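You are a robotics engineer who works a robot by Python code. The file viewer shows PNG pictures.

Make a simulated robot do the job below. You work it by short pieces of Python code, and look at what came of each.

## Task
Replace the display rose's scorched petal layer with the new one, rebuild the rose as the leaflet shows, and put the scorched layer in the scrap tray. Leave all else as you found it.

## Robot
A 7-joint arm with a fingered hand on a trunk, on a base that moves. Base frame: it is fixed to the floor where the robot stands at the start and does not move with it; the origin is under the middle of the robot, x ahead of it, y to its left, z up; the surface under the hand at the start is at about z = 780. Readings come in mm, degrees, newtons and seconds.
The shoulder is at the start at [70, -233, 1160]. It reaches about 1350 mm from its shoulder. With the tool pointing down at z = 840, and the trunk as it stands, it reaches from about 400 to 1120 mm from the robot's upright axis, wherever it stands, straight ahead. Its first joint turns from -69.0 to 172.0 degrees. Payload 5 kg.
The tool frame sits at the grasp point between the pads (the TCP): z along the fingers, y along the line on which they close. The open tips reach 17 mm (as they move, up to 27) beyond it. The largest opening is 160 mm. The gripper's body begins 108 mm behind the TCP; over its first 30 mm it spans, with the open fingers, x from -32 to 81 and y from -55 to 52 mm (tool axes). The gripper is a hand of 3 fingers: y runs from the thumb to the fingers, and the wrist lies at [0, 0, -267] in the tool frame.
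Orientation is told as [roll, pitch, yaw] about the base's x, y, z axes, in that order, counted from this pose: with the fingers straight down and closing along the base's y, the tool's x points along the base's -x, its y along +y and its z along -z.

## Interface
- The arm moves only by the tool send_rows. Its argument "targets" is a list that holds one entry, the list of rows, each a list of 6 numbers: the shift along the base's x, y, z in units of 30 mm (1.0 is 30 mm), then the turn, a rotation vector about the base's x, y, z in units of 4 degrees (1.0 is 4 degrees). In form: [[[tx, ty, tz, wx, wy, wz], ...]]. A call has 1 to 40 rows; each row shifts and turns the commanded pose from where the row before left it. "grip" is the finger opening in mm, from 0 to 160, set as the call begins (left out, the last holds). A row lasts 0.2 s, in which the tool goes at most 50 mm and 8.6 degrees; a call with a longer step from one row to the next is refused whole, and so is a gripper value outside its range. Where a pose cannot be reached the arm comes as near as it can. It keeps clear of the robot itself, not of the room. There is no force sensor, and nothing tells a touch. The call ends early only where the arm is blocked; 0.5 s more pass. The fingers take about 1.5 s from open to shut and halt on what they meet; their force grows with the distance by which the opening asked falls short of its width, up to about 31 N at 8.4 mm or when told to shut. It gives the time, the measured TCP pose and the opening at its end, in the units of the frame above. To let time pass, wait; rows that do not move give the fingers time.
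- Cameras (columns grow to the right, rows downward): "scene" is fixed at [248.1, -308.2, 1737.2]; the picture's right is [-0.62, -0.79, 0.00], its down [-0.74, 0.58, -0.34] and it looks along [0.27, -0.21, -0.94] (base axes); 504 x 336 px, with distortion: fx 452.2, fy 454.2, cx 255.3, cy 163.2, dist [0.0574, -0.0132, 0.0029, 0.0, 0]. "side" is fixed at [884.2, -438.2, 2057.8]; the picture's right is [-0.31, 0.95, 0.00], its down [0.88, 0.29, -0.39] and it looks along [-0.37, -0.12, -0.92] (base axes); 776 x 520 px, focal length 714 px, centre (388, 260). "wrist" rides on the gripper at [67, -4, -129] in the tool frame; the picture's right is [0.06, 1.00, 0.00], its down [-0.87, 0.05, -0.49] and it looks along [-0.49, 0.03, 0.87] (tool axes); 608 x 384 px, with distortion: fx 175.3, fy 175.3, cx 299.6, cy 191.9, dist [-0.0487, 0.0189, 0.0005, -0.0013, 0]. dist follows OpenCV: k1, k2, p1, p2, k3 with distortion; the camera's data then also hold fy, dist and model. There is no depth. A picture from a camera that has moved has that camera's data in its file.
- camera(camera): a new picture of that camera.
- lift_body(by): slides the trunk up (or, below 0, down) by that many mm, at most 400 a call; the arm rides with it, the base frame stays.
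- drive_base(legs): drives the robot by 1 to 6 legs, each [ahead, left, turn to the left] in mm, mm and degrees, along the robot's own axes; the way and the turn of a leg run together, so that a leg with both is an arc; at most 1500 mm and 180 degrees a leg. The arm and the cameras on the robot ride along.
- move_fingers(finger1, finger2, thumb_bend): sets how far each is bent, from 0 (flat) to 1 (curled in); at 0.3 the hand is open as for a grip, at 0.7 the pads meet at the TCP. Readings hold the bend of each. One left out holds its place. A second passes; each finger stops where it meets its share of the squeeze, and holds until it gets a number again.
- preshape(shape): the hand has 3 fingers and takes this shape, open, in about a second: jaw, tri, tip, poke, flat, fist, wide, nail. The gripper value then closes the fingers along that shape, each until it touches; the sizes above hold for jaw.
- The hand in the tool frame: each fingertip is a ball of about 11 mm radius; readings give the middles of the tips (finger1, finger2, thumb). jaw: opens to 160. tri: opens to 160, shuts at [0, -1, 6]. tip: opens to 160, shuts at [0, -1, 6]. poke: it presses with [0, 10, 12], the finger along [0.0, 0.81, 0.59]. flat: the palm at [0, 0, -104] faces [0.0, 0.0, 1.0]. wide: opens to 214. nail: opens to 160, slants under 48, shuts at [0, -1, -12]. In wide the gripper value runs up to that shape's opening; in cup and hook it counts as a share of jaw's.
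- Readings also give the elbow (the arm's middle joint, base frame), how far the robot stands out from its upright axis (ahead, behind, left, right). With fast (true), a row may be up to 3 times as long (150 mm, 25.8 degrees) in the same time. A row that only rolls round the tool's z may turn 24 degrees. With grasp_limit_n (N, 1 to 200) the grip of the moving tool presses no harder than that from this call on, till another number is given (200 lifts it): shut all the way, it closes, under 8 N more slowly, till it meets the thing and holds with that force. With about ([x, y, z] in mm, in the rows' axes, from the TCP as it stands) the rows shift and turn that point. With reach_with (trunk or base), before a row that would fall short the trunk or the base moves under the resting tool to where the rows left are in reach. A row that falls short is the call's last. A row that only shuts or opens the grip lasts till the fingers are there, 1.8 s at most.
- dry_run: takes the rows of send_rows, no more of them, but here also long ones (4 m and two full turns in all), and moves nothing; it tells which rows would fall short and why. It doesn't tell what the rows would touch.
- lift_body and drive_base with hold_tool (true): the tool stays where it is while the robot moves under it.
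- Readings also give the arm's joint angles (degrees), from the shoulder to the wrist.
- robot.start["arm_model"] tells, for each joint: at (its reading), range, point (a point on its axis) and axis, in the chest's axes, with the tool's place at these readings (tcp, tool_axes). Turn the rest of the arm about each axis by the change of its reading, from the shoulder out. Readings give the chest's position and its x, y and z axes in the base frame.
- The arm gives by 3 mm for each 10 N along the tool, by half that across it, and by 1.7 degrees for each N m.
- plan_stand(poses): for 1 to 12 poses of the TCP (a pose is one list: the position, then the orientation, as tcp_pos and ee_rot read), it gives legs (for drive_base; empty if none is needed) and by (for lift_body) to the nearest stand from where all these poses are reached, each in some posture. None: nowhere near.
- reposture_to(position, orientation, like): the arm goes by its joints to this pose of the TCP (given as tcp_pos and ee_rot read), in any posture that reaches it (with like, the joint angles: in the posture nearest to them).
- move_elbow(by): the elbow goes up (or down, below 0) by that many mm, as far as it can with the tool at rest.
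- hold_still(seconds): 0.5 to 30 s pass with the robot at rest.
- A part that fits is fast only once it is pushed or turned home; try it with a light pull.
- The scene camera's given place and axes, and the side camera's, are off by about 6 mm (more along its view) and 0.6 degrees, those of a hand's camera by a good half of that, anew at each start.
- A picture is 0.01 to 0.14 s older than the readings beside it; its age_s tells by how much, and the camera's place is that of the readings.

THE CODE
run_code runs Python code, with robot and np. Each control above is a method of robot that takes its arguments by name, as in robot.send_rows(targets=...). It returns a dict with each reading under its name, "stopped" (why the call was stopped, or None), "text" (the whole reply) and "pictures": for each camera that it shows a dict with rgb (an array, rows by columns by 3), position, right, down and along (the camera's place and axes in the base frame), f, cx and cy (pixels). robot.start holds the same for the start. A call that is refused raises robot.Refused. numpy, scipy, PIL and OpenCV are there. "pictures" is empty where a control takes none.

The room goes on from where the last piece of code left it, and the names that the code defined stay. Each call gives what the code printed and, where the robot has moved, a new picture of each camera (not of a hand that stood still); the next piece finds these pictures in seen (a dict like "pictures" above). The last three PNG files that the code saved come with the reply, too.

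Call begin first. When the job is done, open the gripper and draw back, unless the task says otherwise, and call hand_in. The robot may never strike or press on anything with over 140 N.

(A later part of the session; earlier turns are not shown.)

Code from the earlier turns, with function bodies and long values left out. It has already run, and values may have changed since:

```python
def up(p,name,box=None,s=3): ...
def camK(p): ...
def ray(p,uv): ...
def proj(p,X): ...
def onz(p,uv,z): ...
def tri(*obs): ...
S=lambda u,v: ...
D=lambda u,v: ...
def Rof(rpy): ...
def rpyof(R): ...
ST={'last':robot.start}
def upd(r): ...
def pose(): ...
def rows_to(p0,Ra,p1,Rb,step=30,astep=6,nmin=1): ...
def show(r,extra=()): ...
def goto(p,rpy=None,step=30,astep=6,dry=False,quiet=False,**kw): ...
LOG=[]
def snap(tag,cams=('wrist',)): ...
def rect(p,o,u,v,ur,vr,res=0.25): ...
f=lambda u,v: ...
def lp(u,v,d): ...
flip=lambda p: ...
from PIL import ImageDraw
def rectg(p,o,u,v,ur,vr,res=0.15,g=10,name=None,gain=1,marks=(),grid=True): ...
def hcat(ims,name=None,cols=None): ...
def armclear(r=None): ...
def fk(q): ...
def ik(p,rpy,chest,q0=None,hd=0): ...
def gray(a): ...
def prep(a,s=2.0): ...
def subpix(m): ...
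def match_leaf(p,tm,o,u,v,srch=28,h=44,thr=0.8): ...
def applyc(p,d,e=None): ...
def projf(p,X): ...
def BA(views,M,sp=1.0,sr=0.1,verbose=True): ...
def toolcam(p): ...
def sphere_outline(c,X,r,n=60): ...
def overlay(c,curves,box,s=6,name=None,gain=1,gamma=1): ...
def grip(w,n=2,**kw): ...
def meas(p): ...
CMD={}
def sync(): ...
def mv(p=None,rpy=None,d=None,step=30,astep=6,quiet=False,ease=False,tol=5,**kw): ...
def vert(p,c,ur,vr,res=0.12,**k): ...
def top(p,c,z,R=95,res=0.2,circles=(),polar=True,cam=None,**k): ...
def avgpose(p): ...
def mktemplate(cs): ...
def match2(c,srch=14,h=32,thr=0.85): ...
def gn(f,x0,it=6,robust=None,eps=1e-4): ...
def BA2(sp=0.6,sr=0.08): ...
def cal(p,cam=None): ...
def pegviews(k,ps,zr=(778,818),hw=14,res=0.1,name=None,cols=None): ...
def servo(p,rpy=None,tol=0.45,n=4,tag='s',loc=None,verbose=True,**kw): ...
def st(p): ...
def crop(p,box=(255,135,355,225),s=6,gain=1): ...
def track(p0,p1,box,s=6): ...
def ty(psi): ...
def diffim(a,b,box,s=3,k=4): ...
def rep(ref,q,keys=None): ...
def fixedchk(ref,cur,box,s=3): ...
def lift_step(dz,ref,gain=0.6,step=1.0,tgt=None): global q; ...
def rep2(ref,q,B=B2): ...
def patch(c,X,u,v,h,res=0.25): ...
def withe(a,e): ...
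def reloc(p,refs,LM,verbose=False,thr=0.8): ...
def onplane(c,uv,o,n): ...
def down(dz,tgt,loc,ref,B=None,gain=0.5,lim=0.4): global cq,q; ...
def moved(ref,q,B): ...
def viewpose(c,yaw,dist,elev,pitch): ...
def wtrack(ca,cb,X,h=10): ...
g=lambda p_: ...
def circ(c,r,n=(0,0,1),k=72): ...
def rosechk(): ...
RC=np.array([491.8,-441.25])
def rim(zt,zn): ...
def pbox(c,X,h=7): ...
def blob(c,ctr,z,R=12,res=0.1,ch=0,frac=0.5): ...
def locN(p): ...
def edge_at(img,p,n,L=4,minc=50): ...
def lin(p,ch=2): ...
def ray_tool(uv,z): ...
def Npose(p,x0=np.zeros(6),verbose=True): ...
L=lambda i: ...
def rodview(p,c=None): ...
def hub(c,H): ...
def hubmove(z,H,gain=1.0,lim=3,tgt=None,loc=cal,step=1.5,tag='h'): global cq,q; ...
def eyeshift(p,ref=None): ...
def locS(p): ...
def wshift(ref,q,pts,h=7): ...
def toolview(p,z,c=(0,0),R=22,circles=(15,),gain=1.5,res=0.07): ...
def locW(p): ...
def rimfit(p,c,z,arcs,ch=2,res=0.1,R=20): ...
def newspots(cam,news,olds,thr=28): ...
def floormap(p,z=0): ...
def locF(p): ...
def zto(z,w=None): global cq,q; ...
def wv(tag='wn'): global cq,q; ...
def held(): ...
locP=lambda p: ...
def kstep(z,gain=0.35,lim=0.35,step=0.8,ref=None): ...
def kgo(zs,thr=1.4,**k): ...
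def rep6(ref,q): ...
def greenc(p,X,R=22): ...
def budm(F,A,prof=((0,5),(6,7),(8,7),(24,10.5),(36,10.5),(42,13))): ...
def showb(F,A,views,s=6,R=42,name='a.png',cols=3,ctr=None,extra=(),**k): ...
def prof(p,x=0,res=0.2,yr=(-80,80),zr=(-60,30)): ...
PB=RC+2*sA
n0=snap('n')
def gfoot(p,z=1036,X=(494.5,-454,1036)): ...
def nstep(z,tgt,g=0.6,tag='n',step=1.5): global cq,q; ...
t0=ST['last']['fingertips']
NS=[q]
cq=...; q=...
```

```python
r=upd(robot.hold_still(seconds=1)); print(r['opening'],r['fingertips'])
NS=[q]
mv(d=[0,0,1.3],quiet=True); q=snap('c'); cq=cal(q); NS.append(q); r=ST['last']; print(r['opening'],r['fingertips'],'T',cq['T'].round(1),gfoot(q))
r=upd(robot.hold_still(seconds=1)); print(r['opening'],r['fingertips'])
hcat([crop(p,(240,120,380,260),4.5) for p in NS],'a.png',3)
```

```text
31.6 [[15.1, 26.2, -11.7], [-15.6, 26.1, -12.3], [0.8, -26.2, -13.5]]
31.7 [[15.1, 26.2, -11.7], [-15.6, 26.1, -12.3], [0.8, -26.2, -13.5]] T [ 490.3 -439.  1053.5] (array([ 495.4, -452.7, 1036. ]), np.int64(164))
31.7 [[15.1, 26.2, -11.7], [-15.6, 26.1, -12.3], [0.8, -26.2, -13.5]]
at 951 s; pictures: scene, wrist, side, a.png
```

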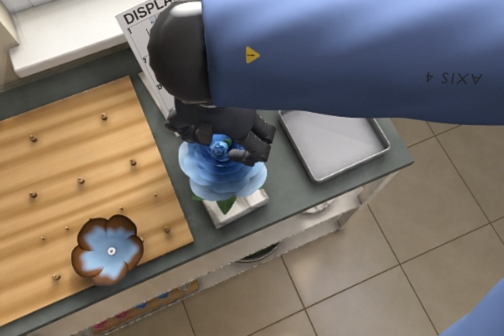

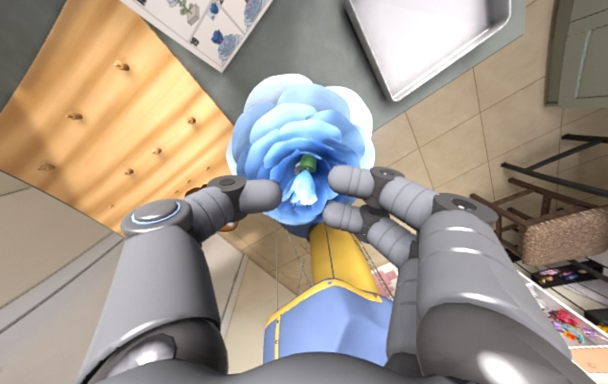

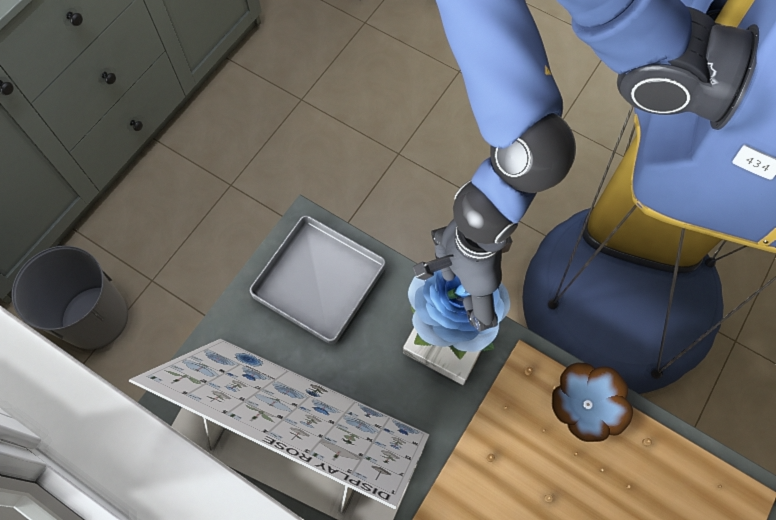

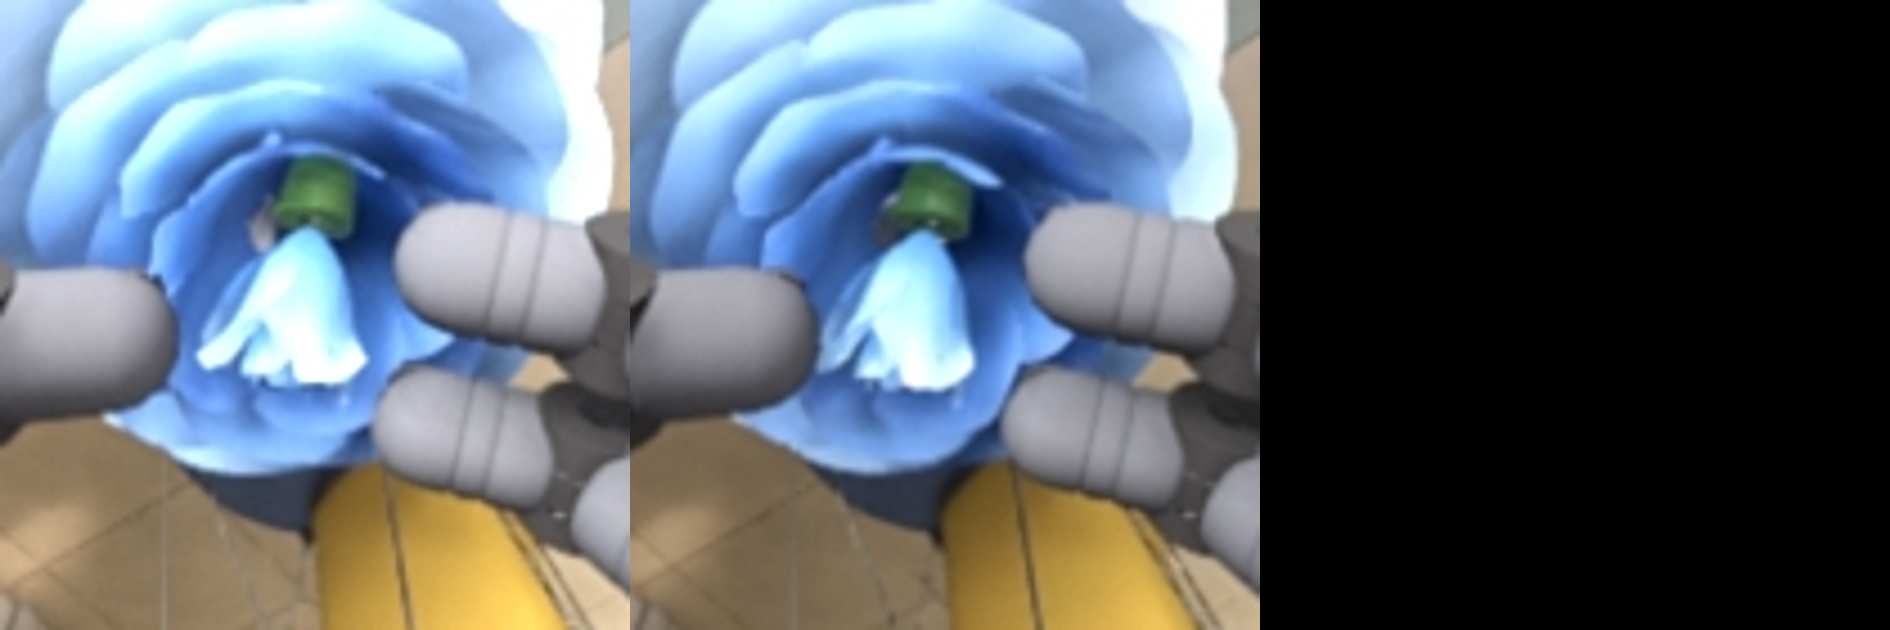

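```python
NS=[q]
for w in (27,23,19,15):
    r=grip(w,8,grasp_limit_n=2); q=snap('c'); cq=cal(q); NS.append(q)
    print(w,r['opening'],r['fingertips'],'T',cq['T'].round(1),gfoot(q))
    if r['opening']>w+2.0: break
hcat([crop(p,(240,120,380,260),3.3) for p in NS],'a.png',3)
```

```text
27 27.8 [[14.8, 23.9, -12.1], [-15.1, 24.0, -11.9], [-0.1, -24.9, -13.5]] T [ 490.4 -438.9 1053.5] (array([ 495.8, -453.7, 1036. ]), np.int64(173))
23 25.0 [[14.2, 23.1, -11.7], [-15.2, 22.9, -11.8], [0.7, -22.5, -12.7]] T [ 490.4 -438.9 1053.6] (array([ 496. , -454.1, 1036. ]), np.int64(164))
19 21.8 [[15.2, 21.1, -12.6], [-15.4, 21.2, -11.8], [-0.9, -22.3, -13.1]] T [ 490.4 -438.9 1053.6] (array([ 496.3, -453.3, 1036. ]), np.int64(175))
at 958 s; pictures: scene, wrist, side, a.png
```

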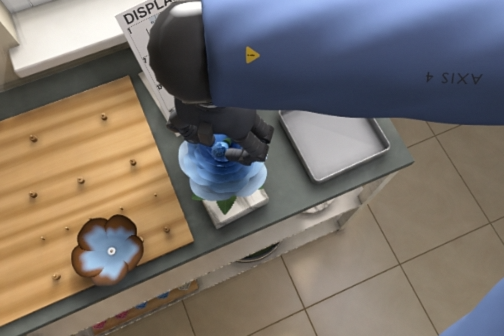

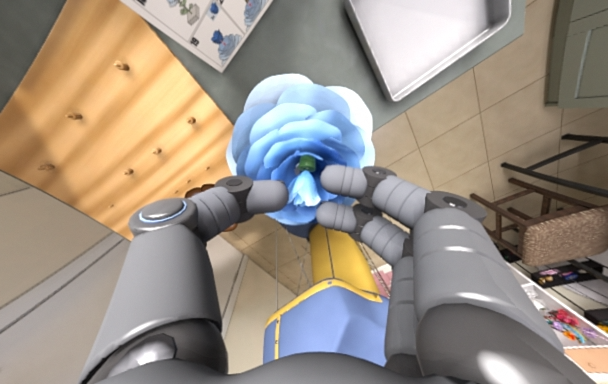

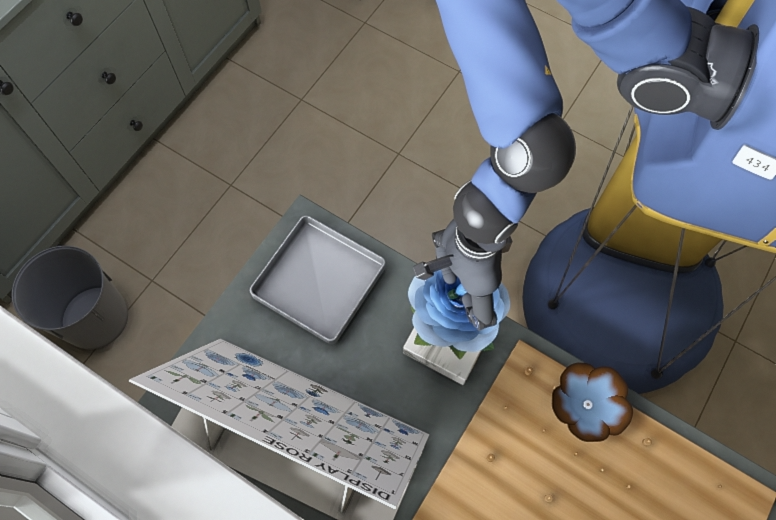

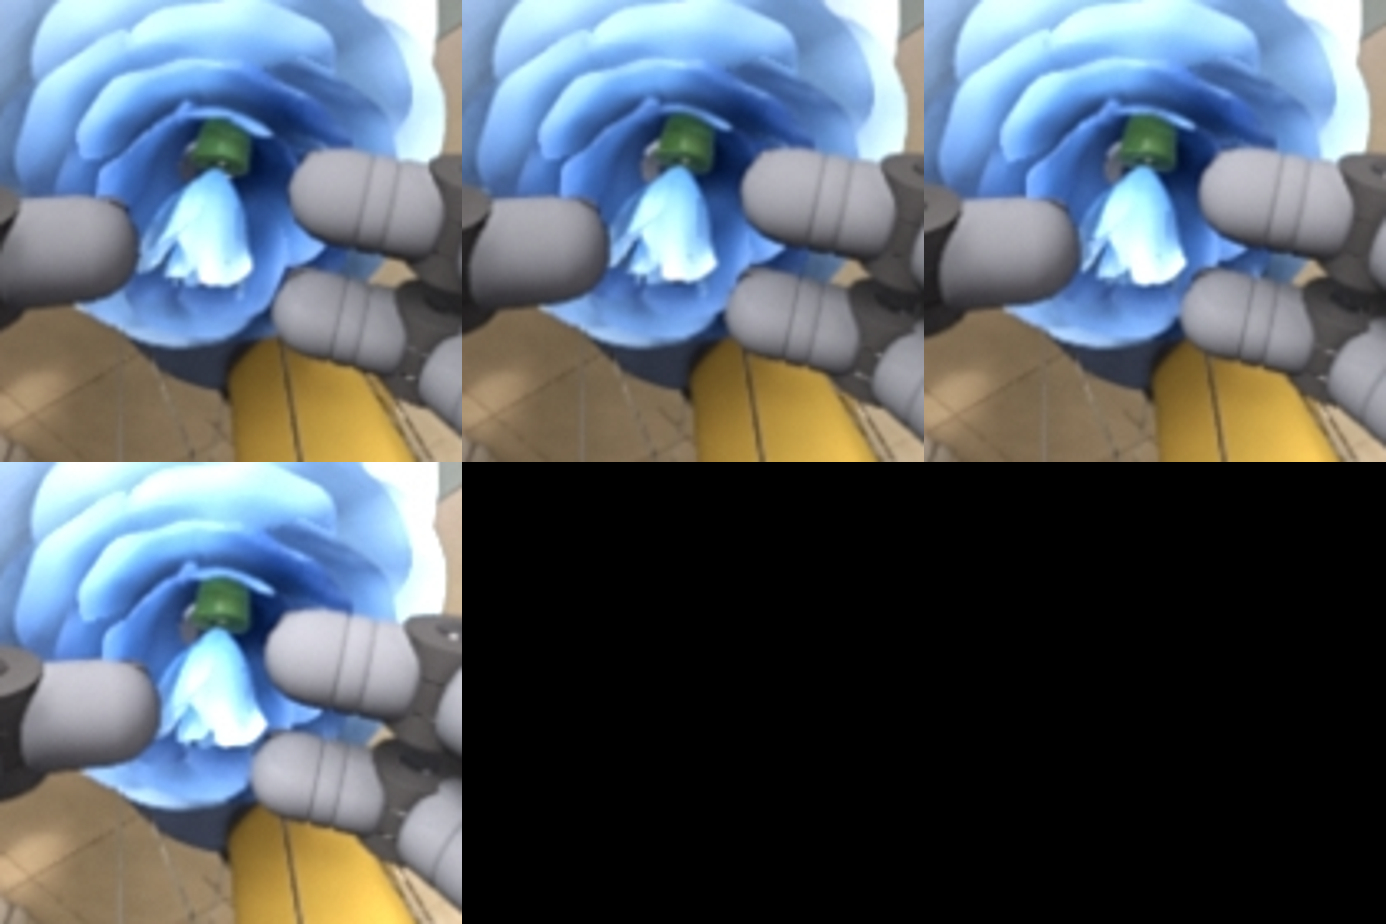

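```python
NS=[q]
for w in (15,10,5):
    r=grip(w,8,grasp_limit_n=2); q=snap('c'); cq=cal(q); NS.append(q)
    print(w,r['opening'],r['fingertips'],'T',cq['T'].round(1),gfoot(q))
    if r['opening']>w+5.0: break
hcat([crop(p,(240,120,380,260),4.5) for p in NS],'a.png',2)
```

```text
15 21.8 [[15.2, 21.1, -12.6], [-15.4, 21.2, -11.8], [-0.9, -22.3, -13.1]] T [ 490.4 -438.9 1053.6] (array([ 496.3, -453.4, 1036. ]), np.int64(171))
at 960 s; pictures: scene, wrist, side, a.png
```

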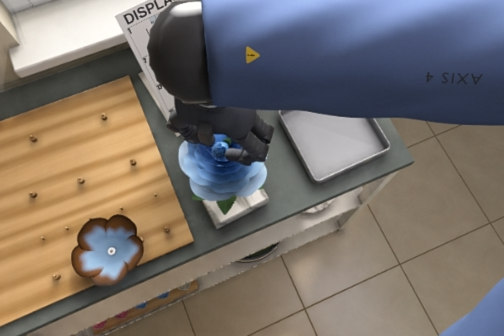

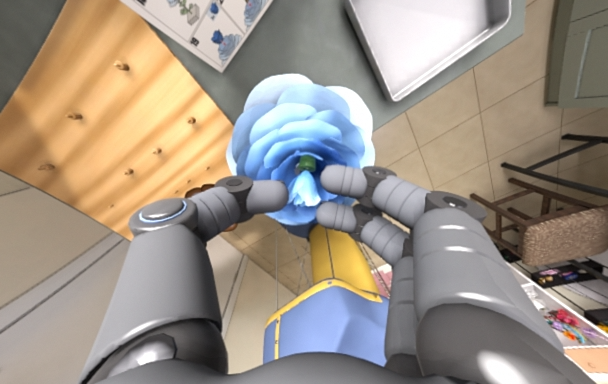

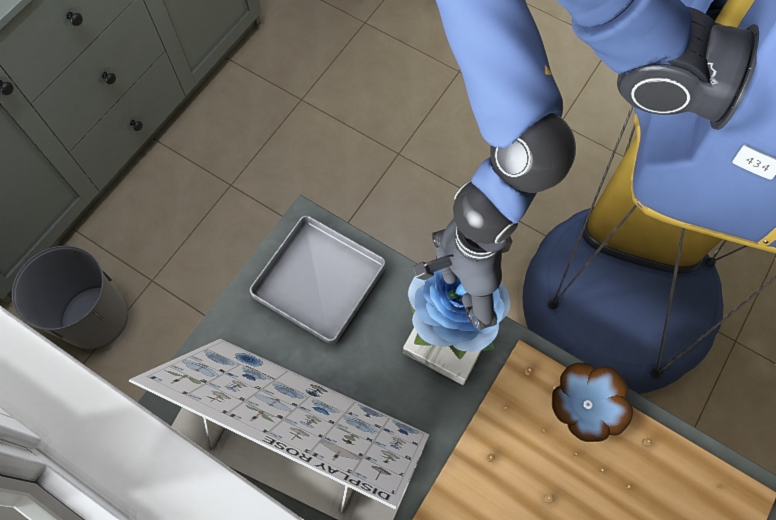

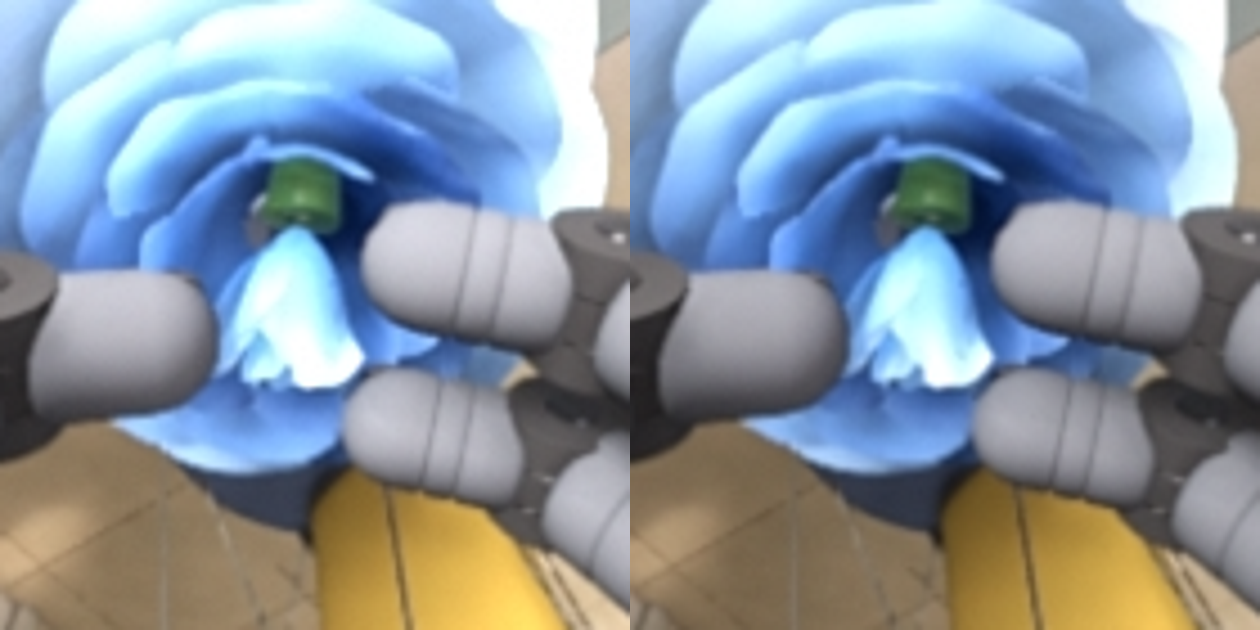

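```python
NS=[q]; qg=q
for dz in (1.5,1.5,2):
    mv(d=[0,0,dz],step=1,quiet=True); q=snap('c'); cq=cal(q); NS.append(q); r=ST['last']
    print(r['opening'],r['fingertips'],'T',cq['T'].round(1),greenc(q,[495,-453,1038],25))
hcat([crop(p,(240,120,380,260),4.5) for p in NS],'a.png',2)
```

```text
21.7 [[15.2, 21.1, -12.6], [-15.4, 21.2, -11.8], [-0.9, -22.3, -13.1]] T [ 491.7 -440.2 1054.3] (array([305.77, 163.05]), np.int64(169))
21.7 [[15.2, 21.1, -12.6], [-15.4, 21.2, -11.8], [-0.9, -22.3, -13.1]] T [ 491.6 -438.9 1055.7] (array([305.47, 163.35]), np.int64(185))
21.7 [[15.2, 21.1, -12.6], [-15.4, 21.2, -11.8], [-0.9, -22.3, -13.1]] T [ 490.6 -439.  1057.7] (array([305.33, 164.43]), np.int64(203))
at 962 s; pictures: scene, wrist, side, a.png
```

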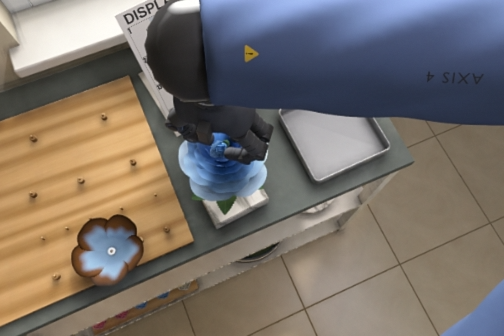

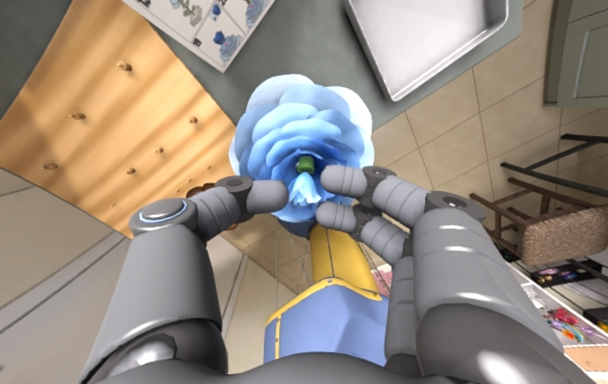

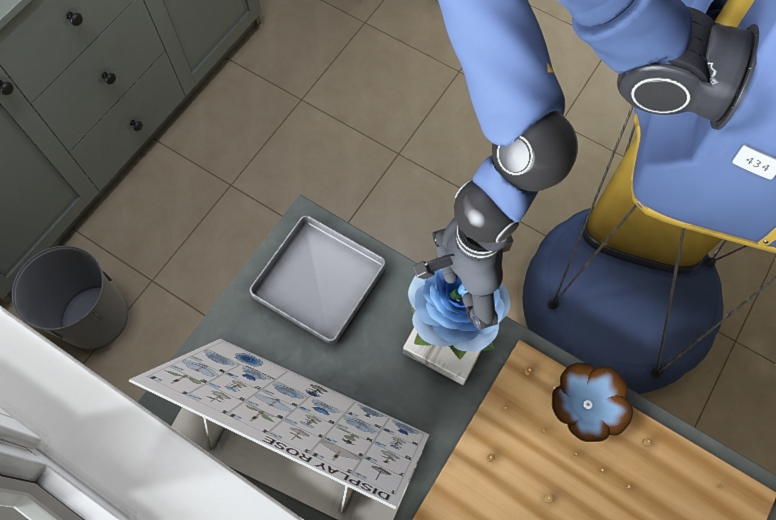

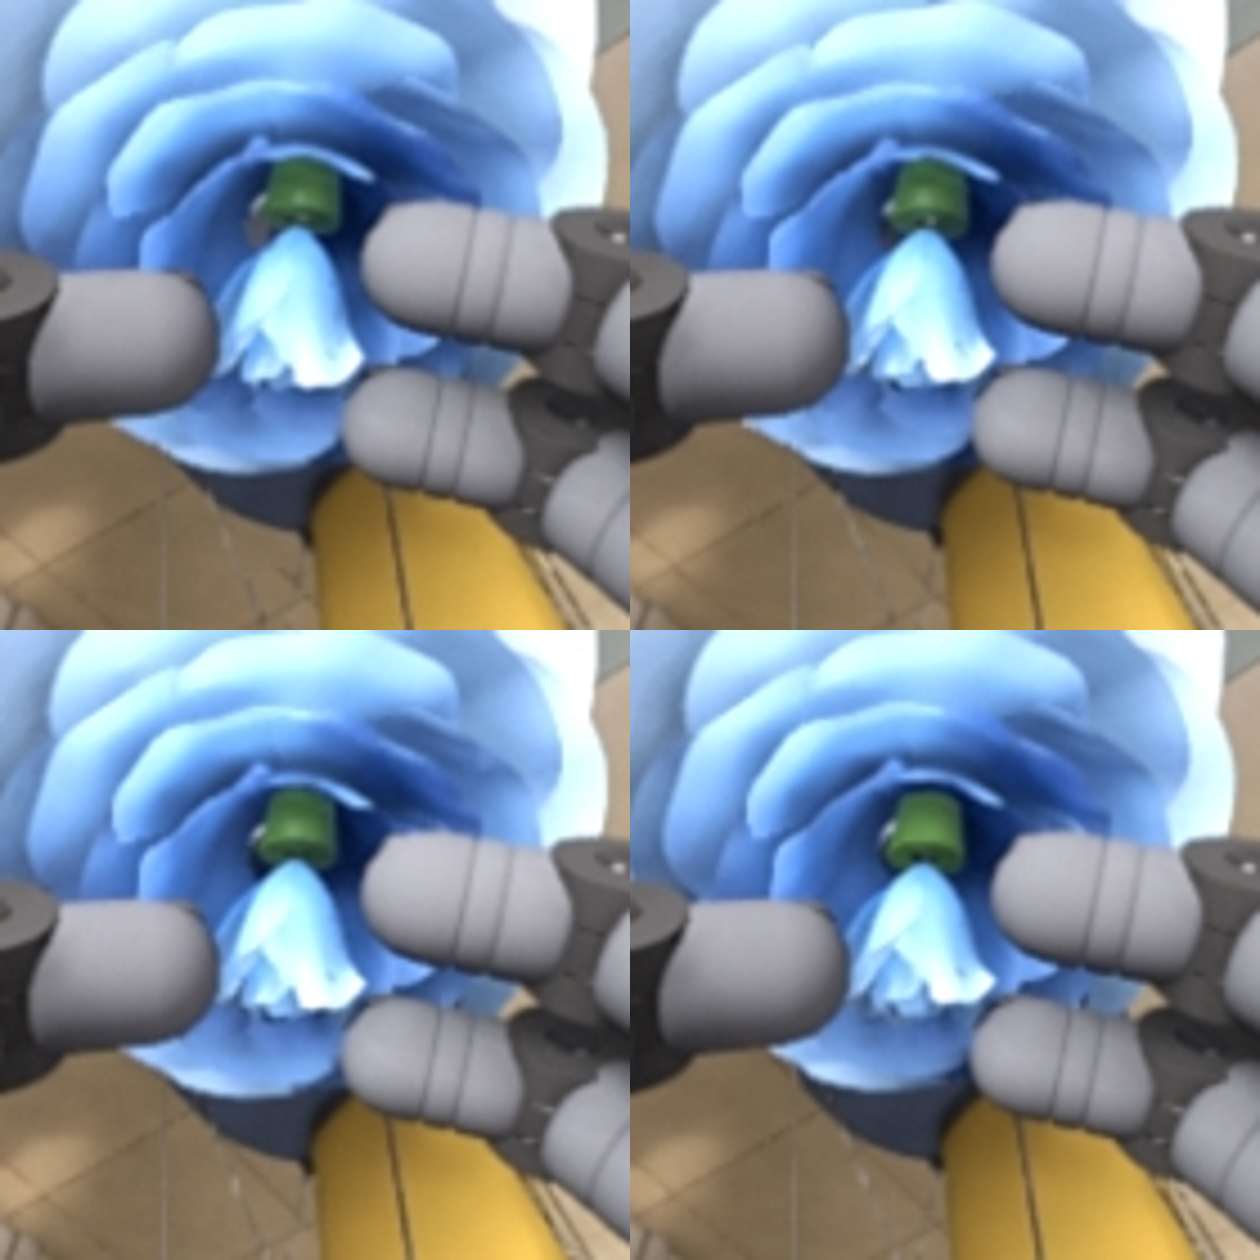

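```python
NS=[q]
for dz in (3,3,4):
    mv(d=[0,0,dz],step=1.5,quiet=True); q=snap('c'); cq=cal(q); NS.append(q); r=ST['last']
    print(r['time_s'],r['opening'],r['fingertips'],'T',cq['T'].round(1),greenc(q,[495,-453,cq['T'][2]-18],25))
hcat([crop(p,(240,120,380,260),4.5) for p in NS],'a.png',2)
```

```text
962.8 21.7 [[15.2, 21.1, -12.6], [-15.4, 21.2, -11.8], [-0.9, -22.3, -13.1]] T [ 490.9 -439.5 1061.2] (array([304.79, 164.96]), np.int64(213))
963.5 21.7 [[15.2, 21.1, -12.6], [-15.4, 21.2, -11.8], [-0.9, -22.3, -13.1]] T [ 491.4 -438.8 1064.4] (array([304.29, 165.97]), np.int64(210))
964.4 21.7 [[15.2, 21.1, -12.6], [-15.4, 21.2, -11.8], [-0.9, -22.3, -13.1]] T [ 490.7 -439.9 1068.2] (array([303.58, 167.63]), np.int64(209))
at 964 s; pictures: scene, wrist, side, a.png
```

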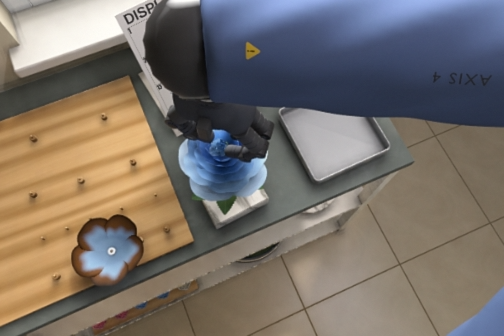

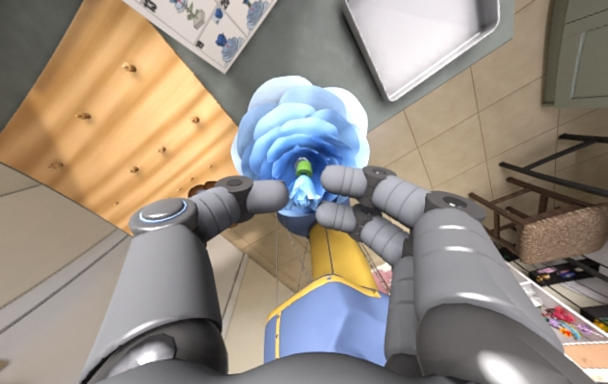

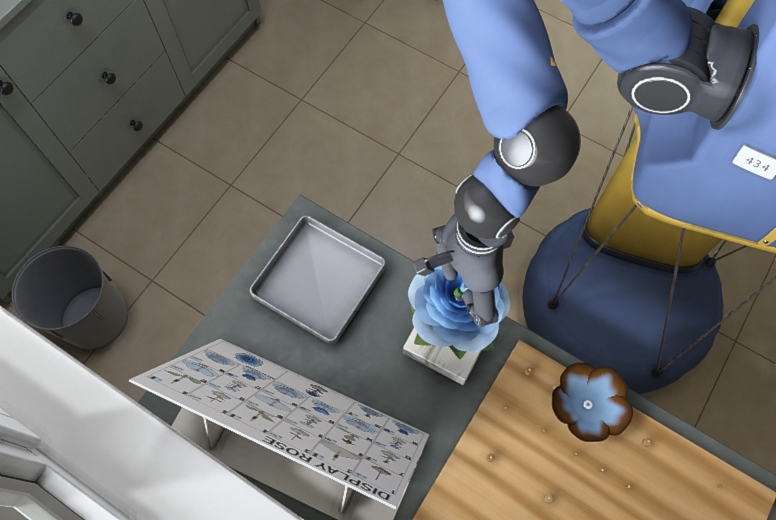

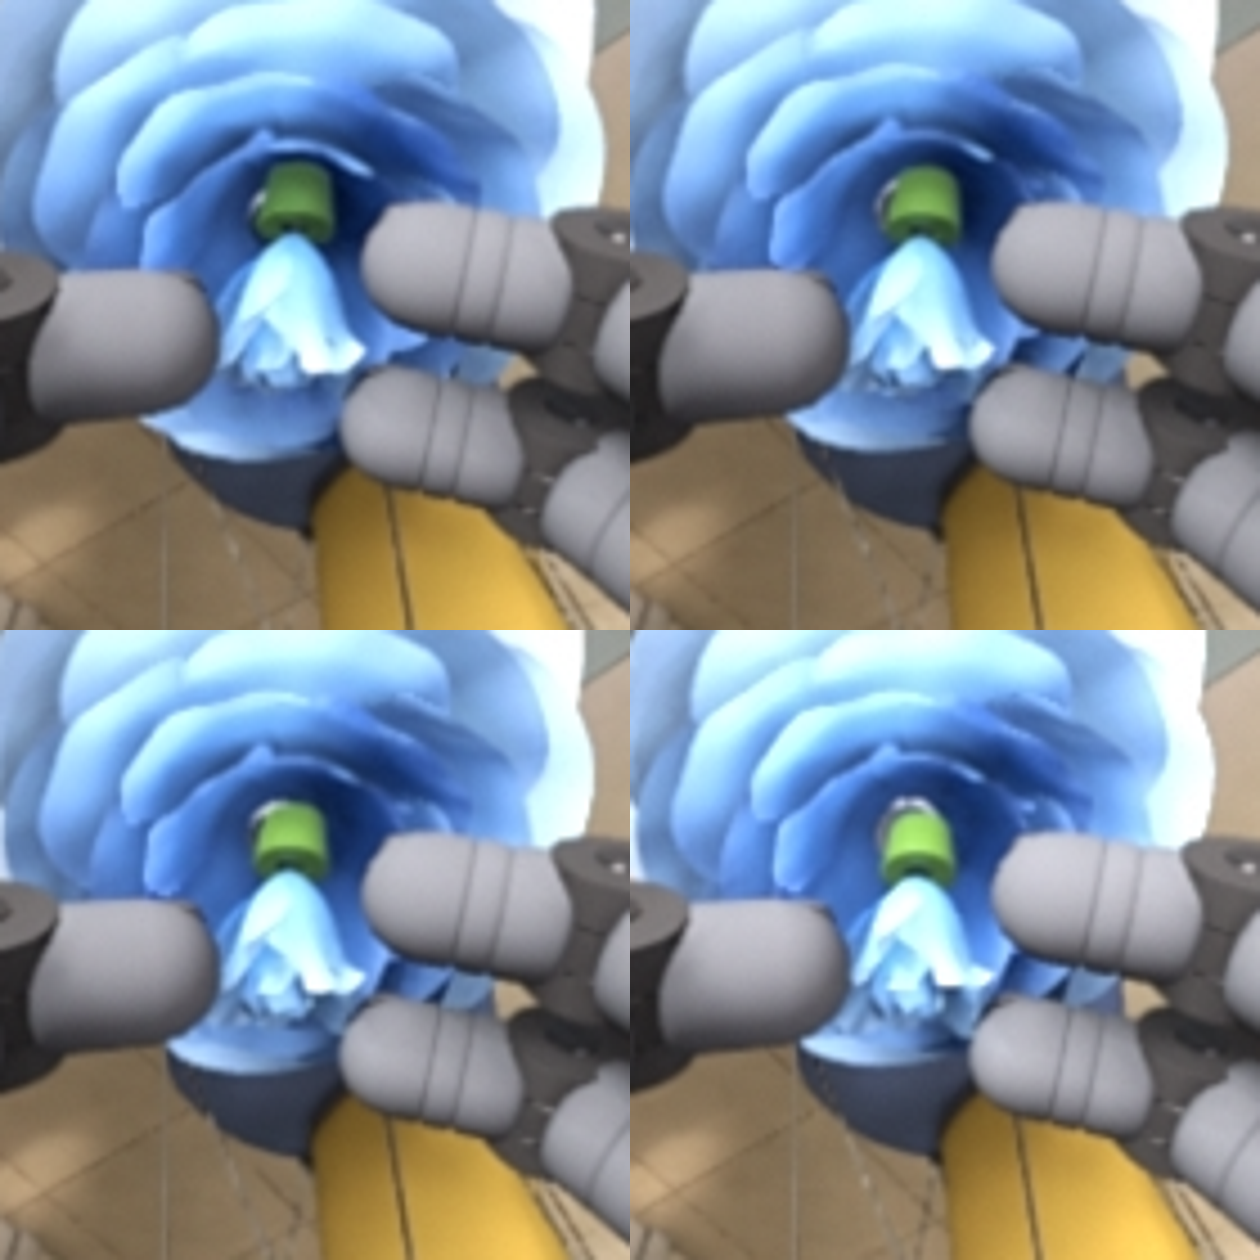

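```python
NS=[]
mv(d=[0,0,4],step=2,quiet=True)
for i in range(6):
    q=snap('c'); cq=cal(q); NS.append(q); r=ST['last']
    print(r['time_s'],r['opening'],r['fingertips'],'T',cq['T'].round(1),greenc(q,[495,-450,cq['T'][2]-24],25))
    if r['opening']<20.5: break
    if i<5: upd(robot.hold_still(seconds=1.5))
hcat([crop(p,(260,135,360,235),4.6) for p in NS],'a.png',3)
```

```text
965.3 21.7 [[15.2, 21.1, -12.6], [-15.4, 21.2, -11.8], [-0.9, -22.3, -13.1]] T [ 491.1 -439.8 1072. ] (array([301.85, 175.97]), np.int64(144))
966.8 21.7 [[15.2, 21.1, -12.6], [-15.4, 21.2, -11.8], [-0.9, -22.3, -13.1]] T [ 491.3 -439.7 1072. ] (array([301.94, 175.86]), np.int64(146))
968.3 21.7 [[15.2, 21.1, -12.6], [-15.4, 21.2, -11.8], [-0.9, -22.3, -13.1]] T [ 491.3 -439.7 1072. ] (array([301.89, 175.81]), np.int64(145))
969.8 21.7 [[15.2, 21.1, -12.6], [-15.4, 21.2, -11.8], [-0.9, -22.3, -13.1]] T [ 491.3 -439.7 1072. ] (array([301.95, 175.91]), np.int64(149))
971.3 21.7 [[15.2, 21.1, -12.6], [-15.4, 21.2, -11.8], [-0.9, -22.3, -13.1]] T [ 491.3 -439.7 1072.1] (array([301.94, 175.86]), np.int64(146))
972.8 21.7 [[15.2, 21.1, -12.6], [-15.4, 21.2, -11.8], [-0.9, -22.3, -13.1]] T [ 491.3 -439.7 1072.1] (array([302.  , 175.88]), np.int64(149))
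at 973 s; pictures: scene, wrist, side, a.png
```

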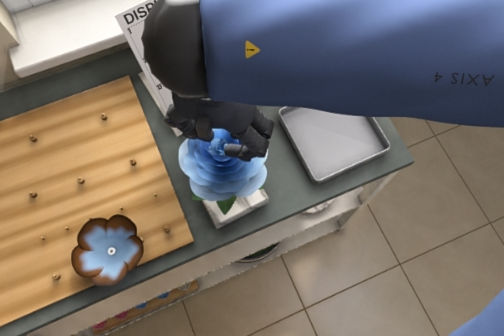

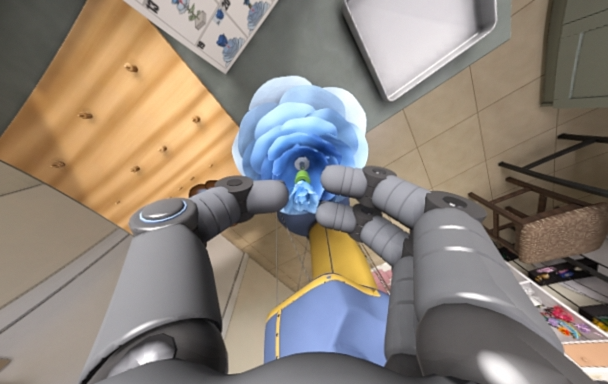

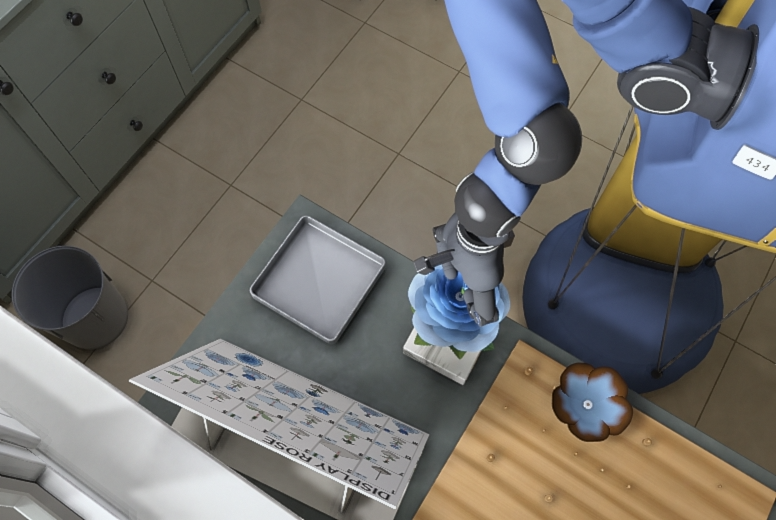

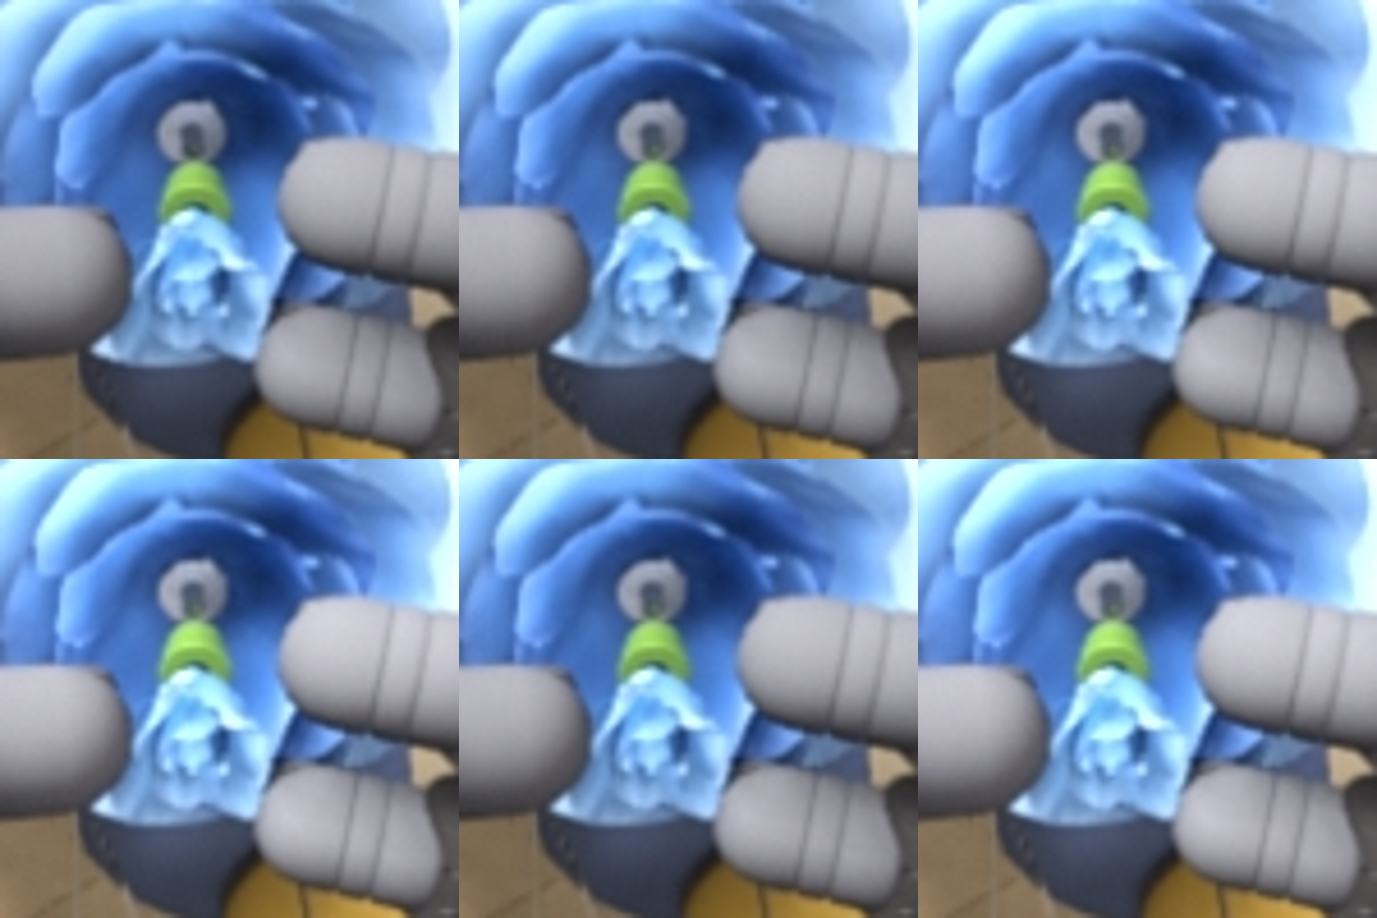

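```python
def avgimg(ps):
    p=dict(ps[-1]); p['rgb']=np.mean([x['rgb'].astype(float) for x in ps],0).round().astype(np.uint8); p.pop('_c',None); return p
hang=avgimg(NS); HANG=list(NS)
side_on=[l for l in LOG if l['tag']=='c' and l['cam']=='wrist' and abs(l['tcp'][2]-1057.7)<1.6][-1]
def lookview(p,X,R=16,res=0.04,tool=True):
    c=toolcam(p) if tool else cal(p); X=np.array(X,float); d=X-c['position']; d/=np.linalg.norm(d)
    up_=np.array([0,0,1.]) if tool else np.array([0,0,-1.]); v=up_-d*(up_@d); v/=np.linalg.norm(v); u=np.cross(d,v)
    return c,X,u,v
def lv(p,X,R=16,res=0.05,tool=True,**k):
    c,X,u,v=lookview(p,X,tool=tool); return rectg(c,X,u,v,(-R,R),(-R,R),res,g=5,**k)
tcq=toolcam(hang); print(tcq['position'])
for z in (18,22,26,30): print(z,onz(tcq,[302,176],z))
Xh=onz(tcq,[302,176],26)
hcat([lv(hang,Xh),lv(side_on,onz(tcq,[305.3,164.4],18))],'a.png')
print(cal(q)['T'],(np.array([RC[0],RC[1],1034])-cal(q)['T'])@cal(q)['Rt'])
```

```text
[  64.43   -6.09 -121.78]
18 [ 2.63  0.64 18.  ]
22 [ 0.86  0.84 22.  ]
26 [-0.91  1.03 26.  ]
30 [-2.68  1.22 30.  ]
[ 491.29 -439.67 1072.08] [ 1.79  0.26 38.07]
at 973 s; pictures: a.png
```

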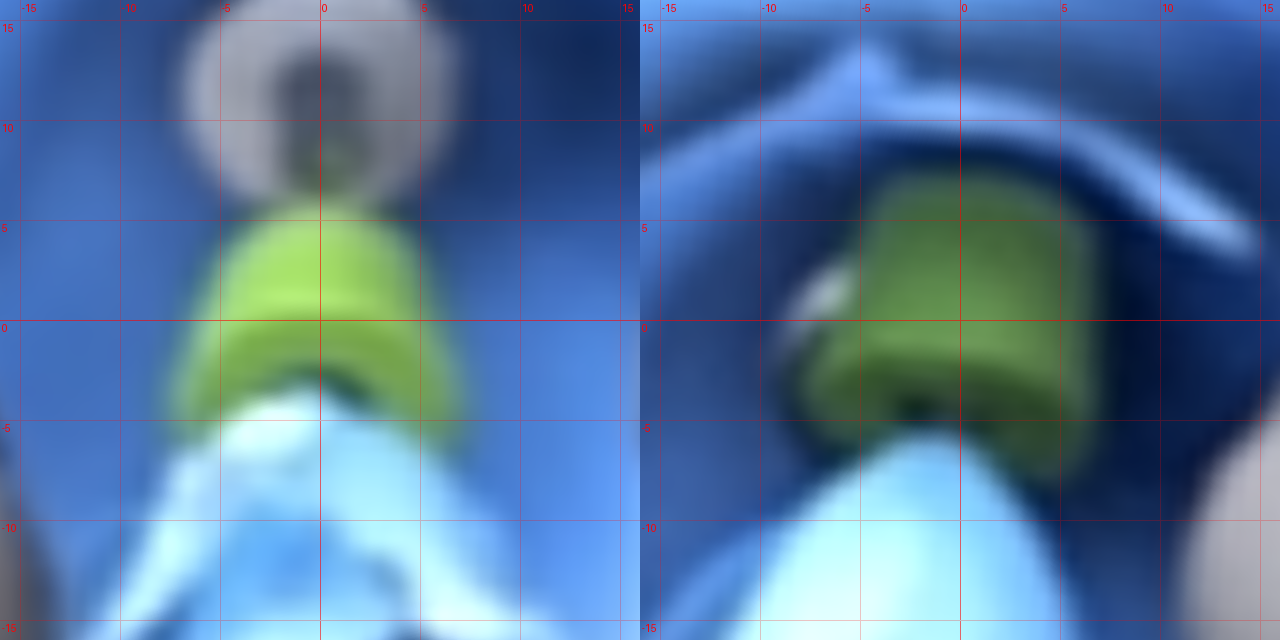

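```python
seq=[l for l in LOG if l['tag']=='c' and l['cam']=='wrist']
print([(i,round(cal(l)['T'][2],1)) for i,l in enumerate(seq)])
SW=[avgimg([seq[4],seq[5]])]+[seq[i] for i in (8,9,10,11)]+[hang]
X0=onz(tcq,[303,175],24); print(X0)
ims=[]
for p in SW:
    c,X,u,v=lookview(p,X0); im=rectg(c,X,u,v,(-20,20),(-32,22),0.087,g=5); ims.append(im)
hcat(ims,'a.png',3); print(u,v)
```

```text
[(0, np.float64(1052.3)), (1, np.float64(1053.5)), (2, np.float64(1053.5)), (3, np.float64(1053.6)), (4, np.float64(1053.6)), (5, np.float64(1053.6)), (6, np.float64(1054.3)), (7, np.float64(1055.7)), (8, np.float64(1057.7)), (9, np.float64(1061.2)), (10, np.float64(1064.4)), (11, np.float64(1068.2)), (12, np.float64(1072.0)), (13, np.float64(1072.0)), (14, np.float64(1072.0)), (15, np.float64(1072.0)), (16, np.float64(1072.1)), (17, np.float64(1072.1))]
[ 1.01  1.77 24.  ]
[0.12 0.99 0.  ] [ 0.91 -0.11  0.4 ]
at 973 s; pictures: a.png
```

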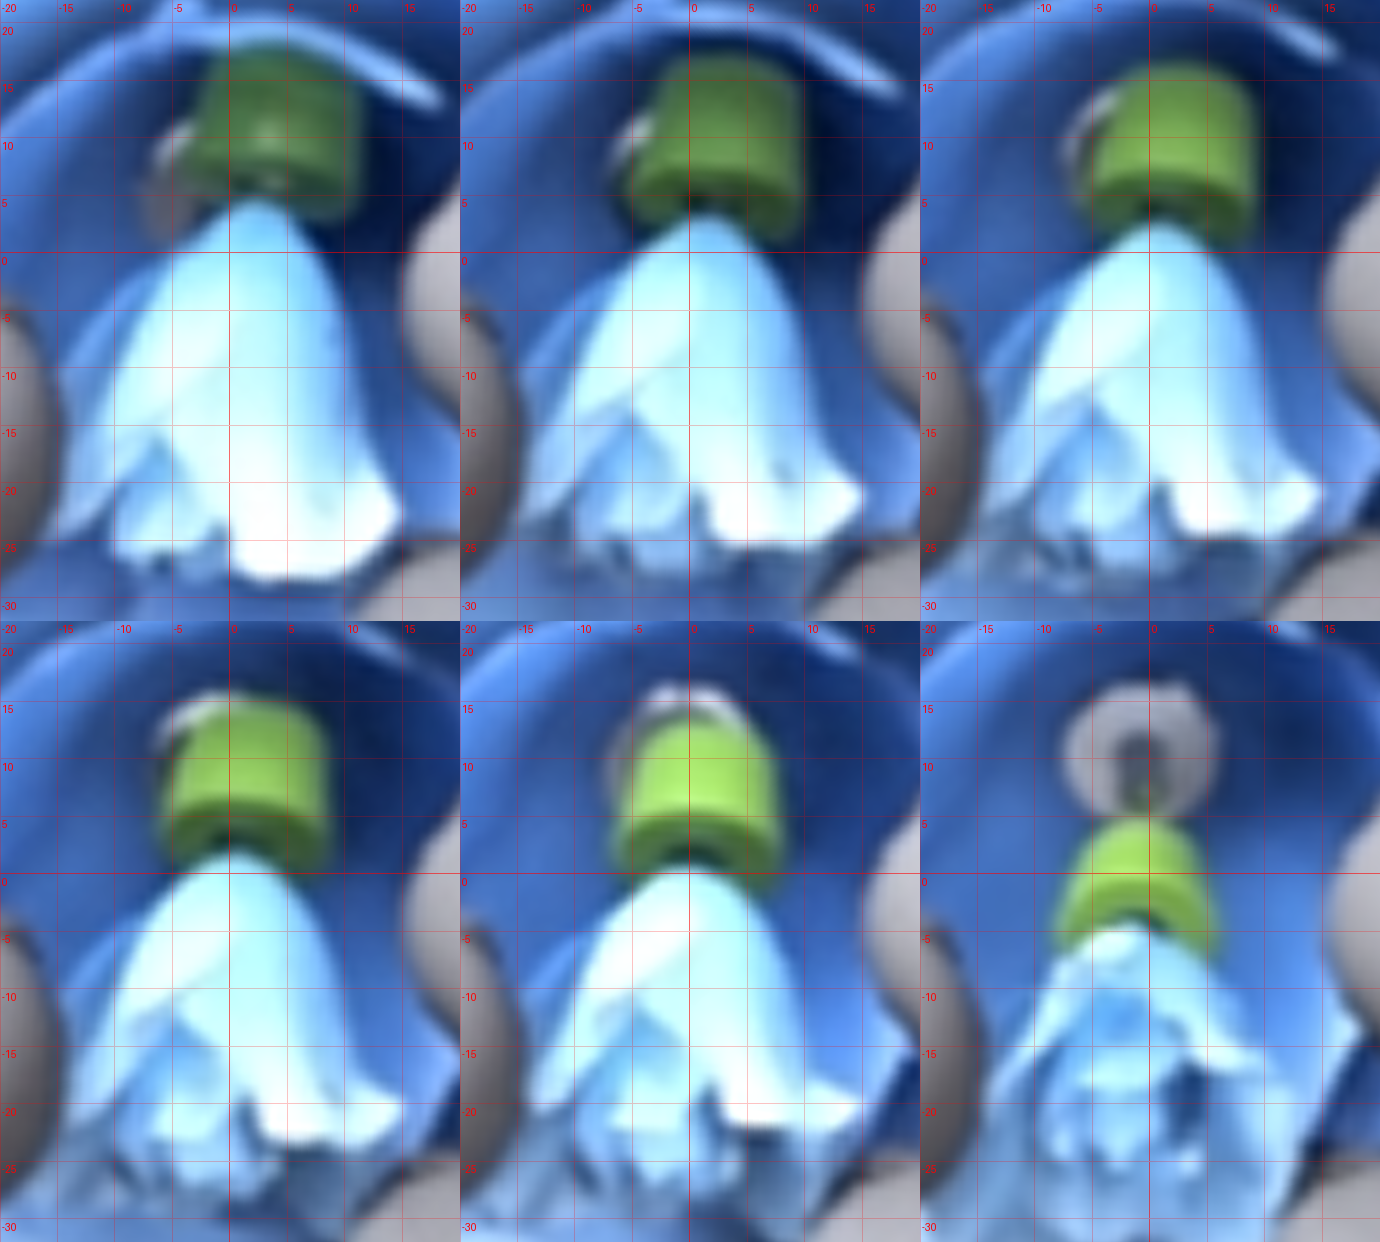

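```python
cL,XL,uL,vL=lookview(hang,X0); CAMT=cL['position']; dL=(XL-CAMT)/np.linalg.norm(XL-CAMT); DL=np.linalg.norm(XL-CAMT)
def uvL(X):
    w=np.array(X,float)-CAMT; w=w*DL/(w@dL); return np.array([w@uL,w@vL])
def rayL(uv,z):
    w=XL+uL*uv[0]+vL*uv[1]-CAMT; return CAMT+w*(z-CAMT[2])/w[2]
def intool(c,X): return (np.array(X,float)-c['T'])@c['Rt']
print('eyelet',uvL(intool(cq,[*RC,1025])),'tipc',uvL(intool(cq,[*RC,1031.8])))
HOLE=np.array([-0.95,0.9]); print([rayL(HOLE,z).round(1) for z in (31,33,35,38)])
def panel(p,res=0.07,ur=(-16,16),vr=(-16,20)):
    c=cal(p); e=uvL(intool(c,[*RC,1025])); t=uvL(intool(c,[*RC,1033.5]))
    im=rectg(toolcam(p),XL,uL,vL,ur,vr,res,g=5,marks=[(e[0],e[1],0.3),(t[0],t[1],0.6)],grid=False)
    d=ImageDraw.Draw(im); x=(HOLE[0]-ur[0])/res;y=(vr[1]-HOLE[1])/res; d.line([(x-6,y),(x+6,y)],fill=(255,0,0));d.line([(x,y-6),(x,y+6)],fill=(255,0,0))
    d.text((20,im.height-14),'z %.1f'%c['T'][2],fill=(0,0,0)); return im
tgtT=np.array([*RC,1034.])-cq['Rt']@rayL(HOLE,38.0); print(tgtT,cq['T'])
NS=[q]
for i in range(2):
    mv(d=(tgtT-cq['T'])*(1 if i==0 else 0.7),step=1.2,quiet=True); q=snap('b'); cq=cal(q); NS.append(q); print(cq['T'].round(1),cq['nm'],ST['last']['opening'],greenc(q,[*RC,1045],25))
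hcat([panel(p) for p in NS],'a.png')
```

```text
eyelet [-1.29  9.01] tipc [-1.3  6.8]
[array([-1.1,  1. , 31. ]), array([-2. ,  1.1, 33. ]), array([-2.9,  1.2, 35. ]), array([-4.1,  1.4, 38. ])]
[ 495.66 -443.82 1071.97] [ 491.29 -439.67 1072.08]
[ 495.8 -443.8 1072. ] 5 21.7 (array([302.02, 176.  ]), np.int64(146))
[ 495.7 -443.7 1072. ] 5 21.7 (array([302.02, 176.05]), np.int64(145))
at 974 s; pictures: scene, wrist, side, a.png
```

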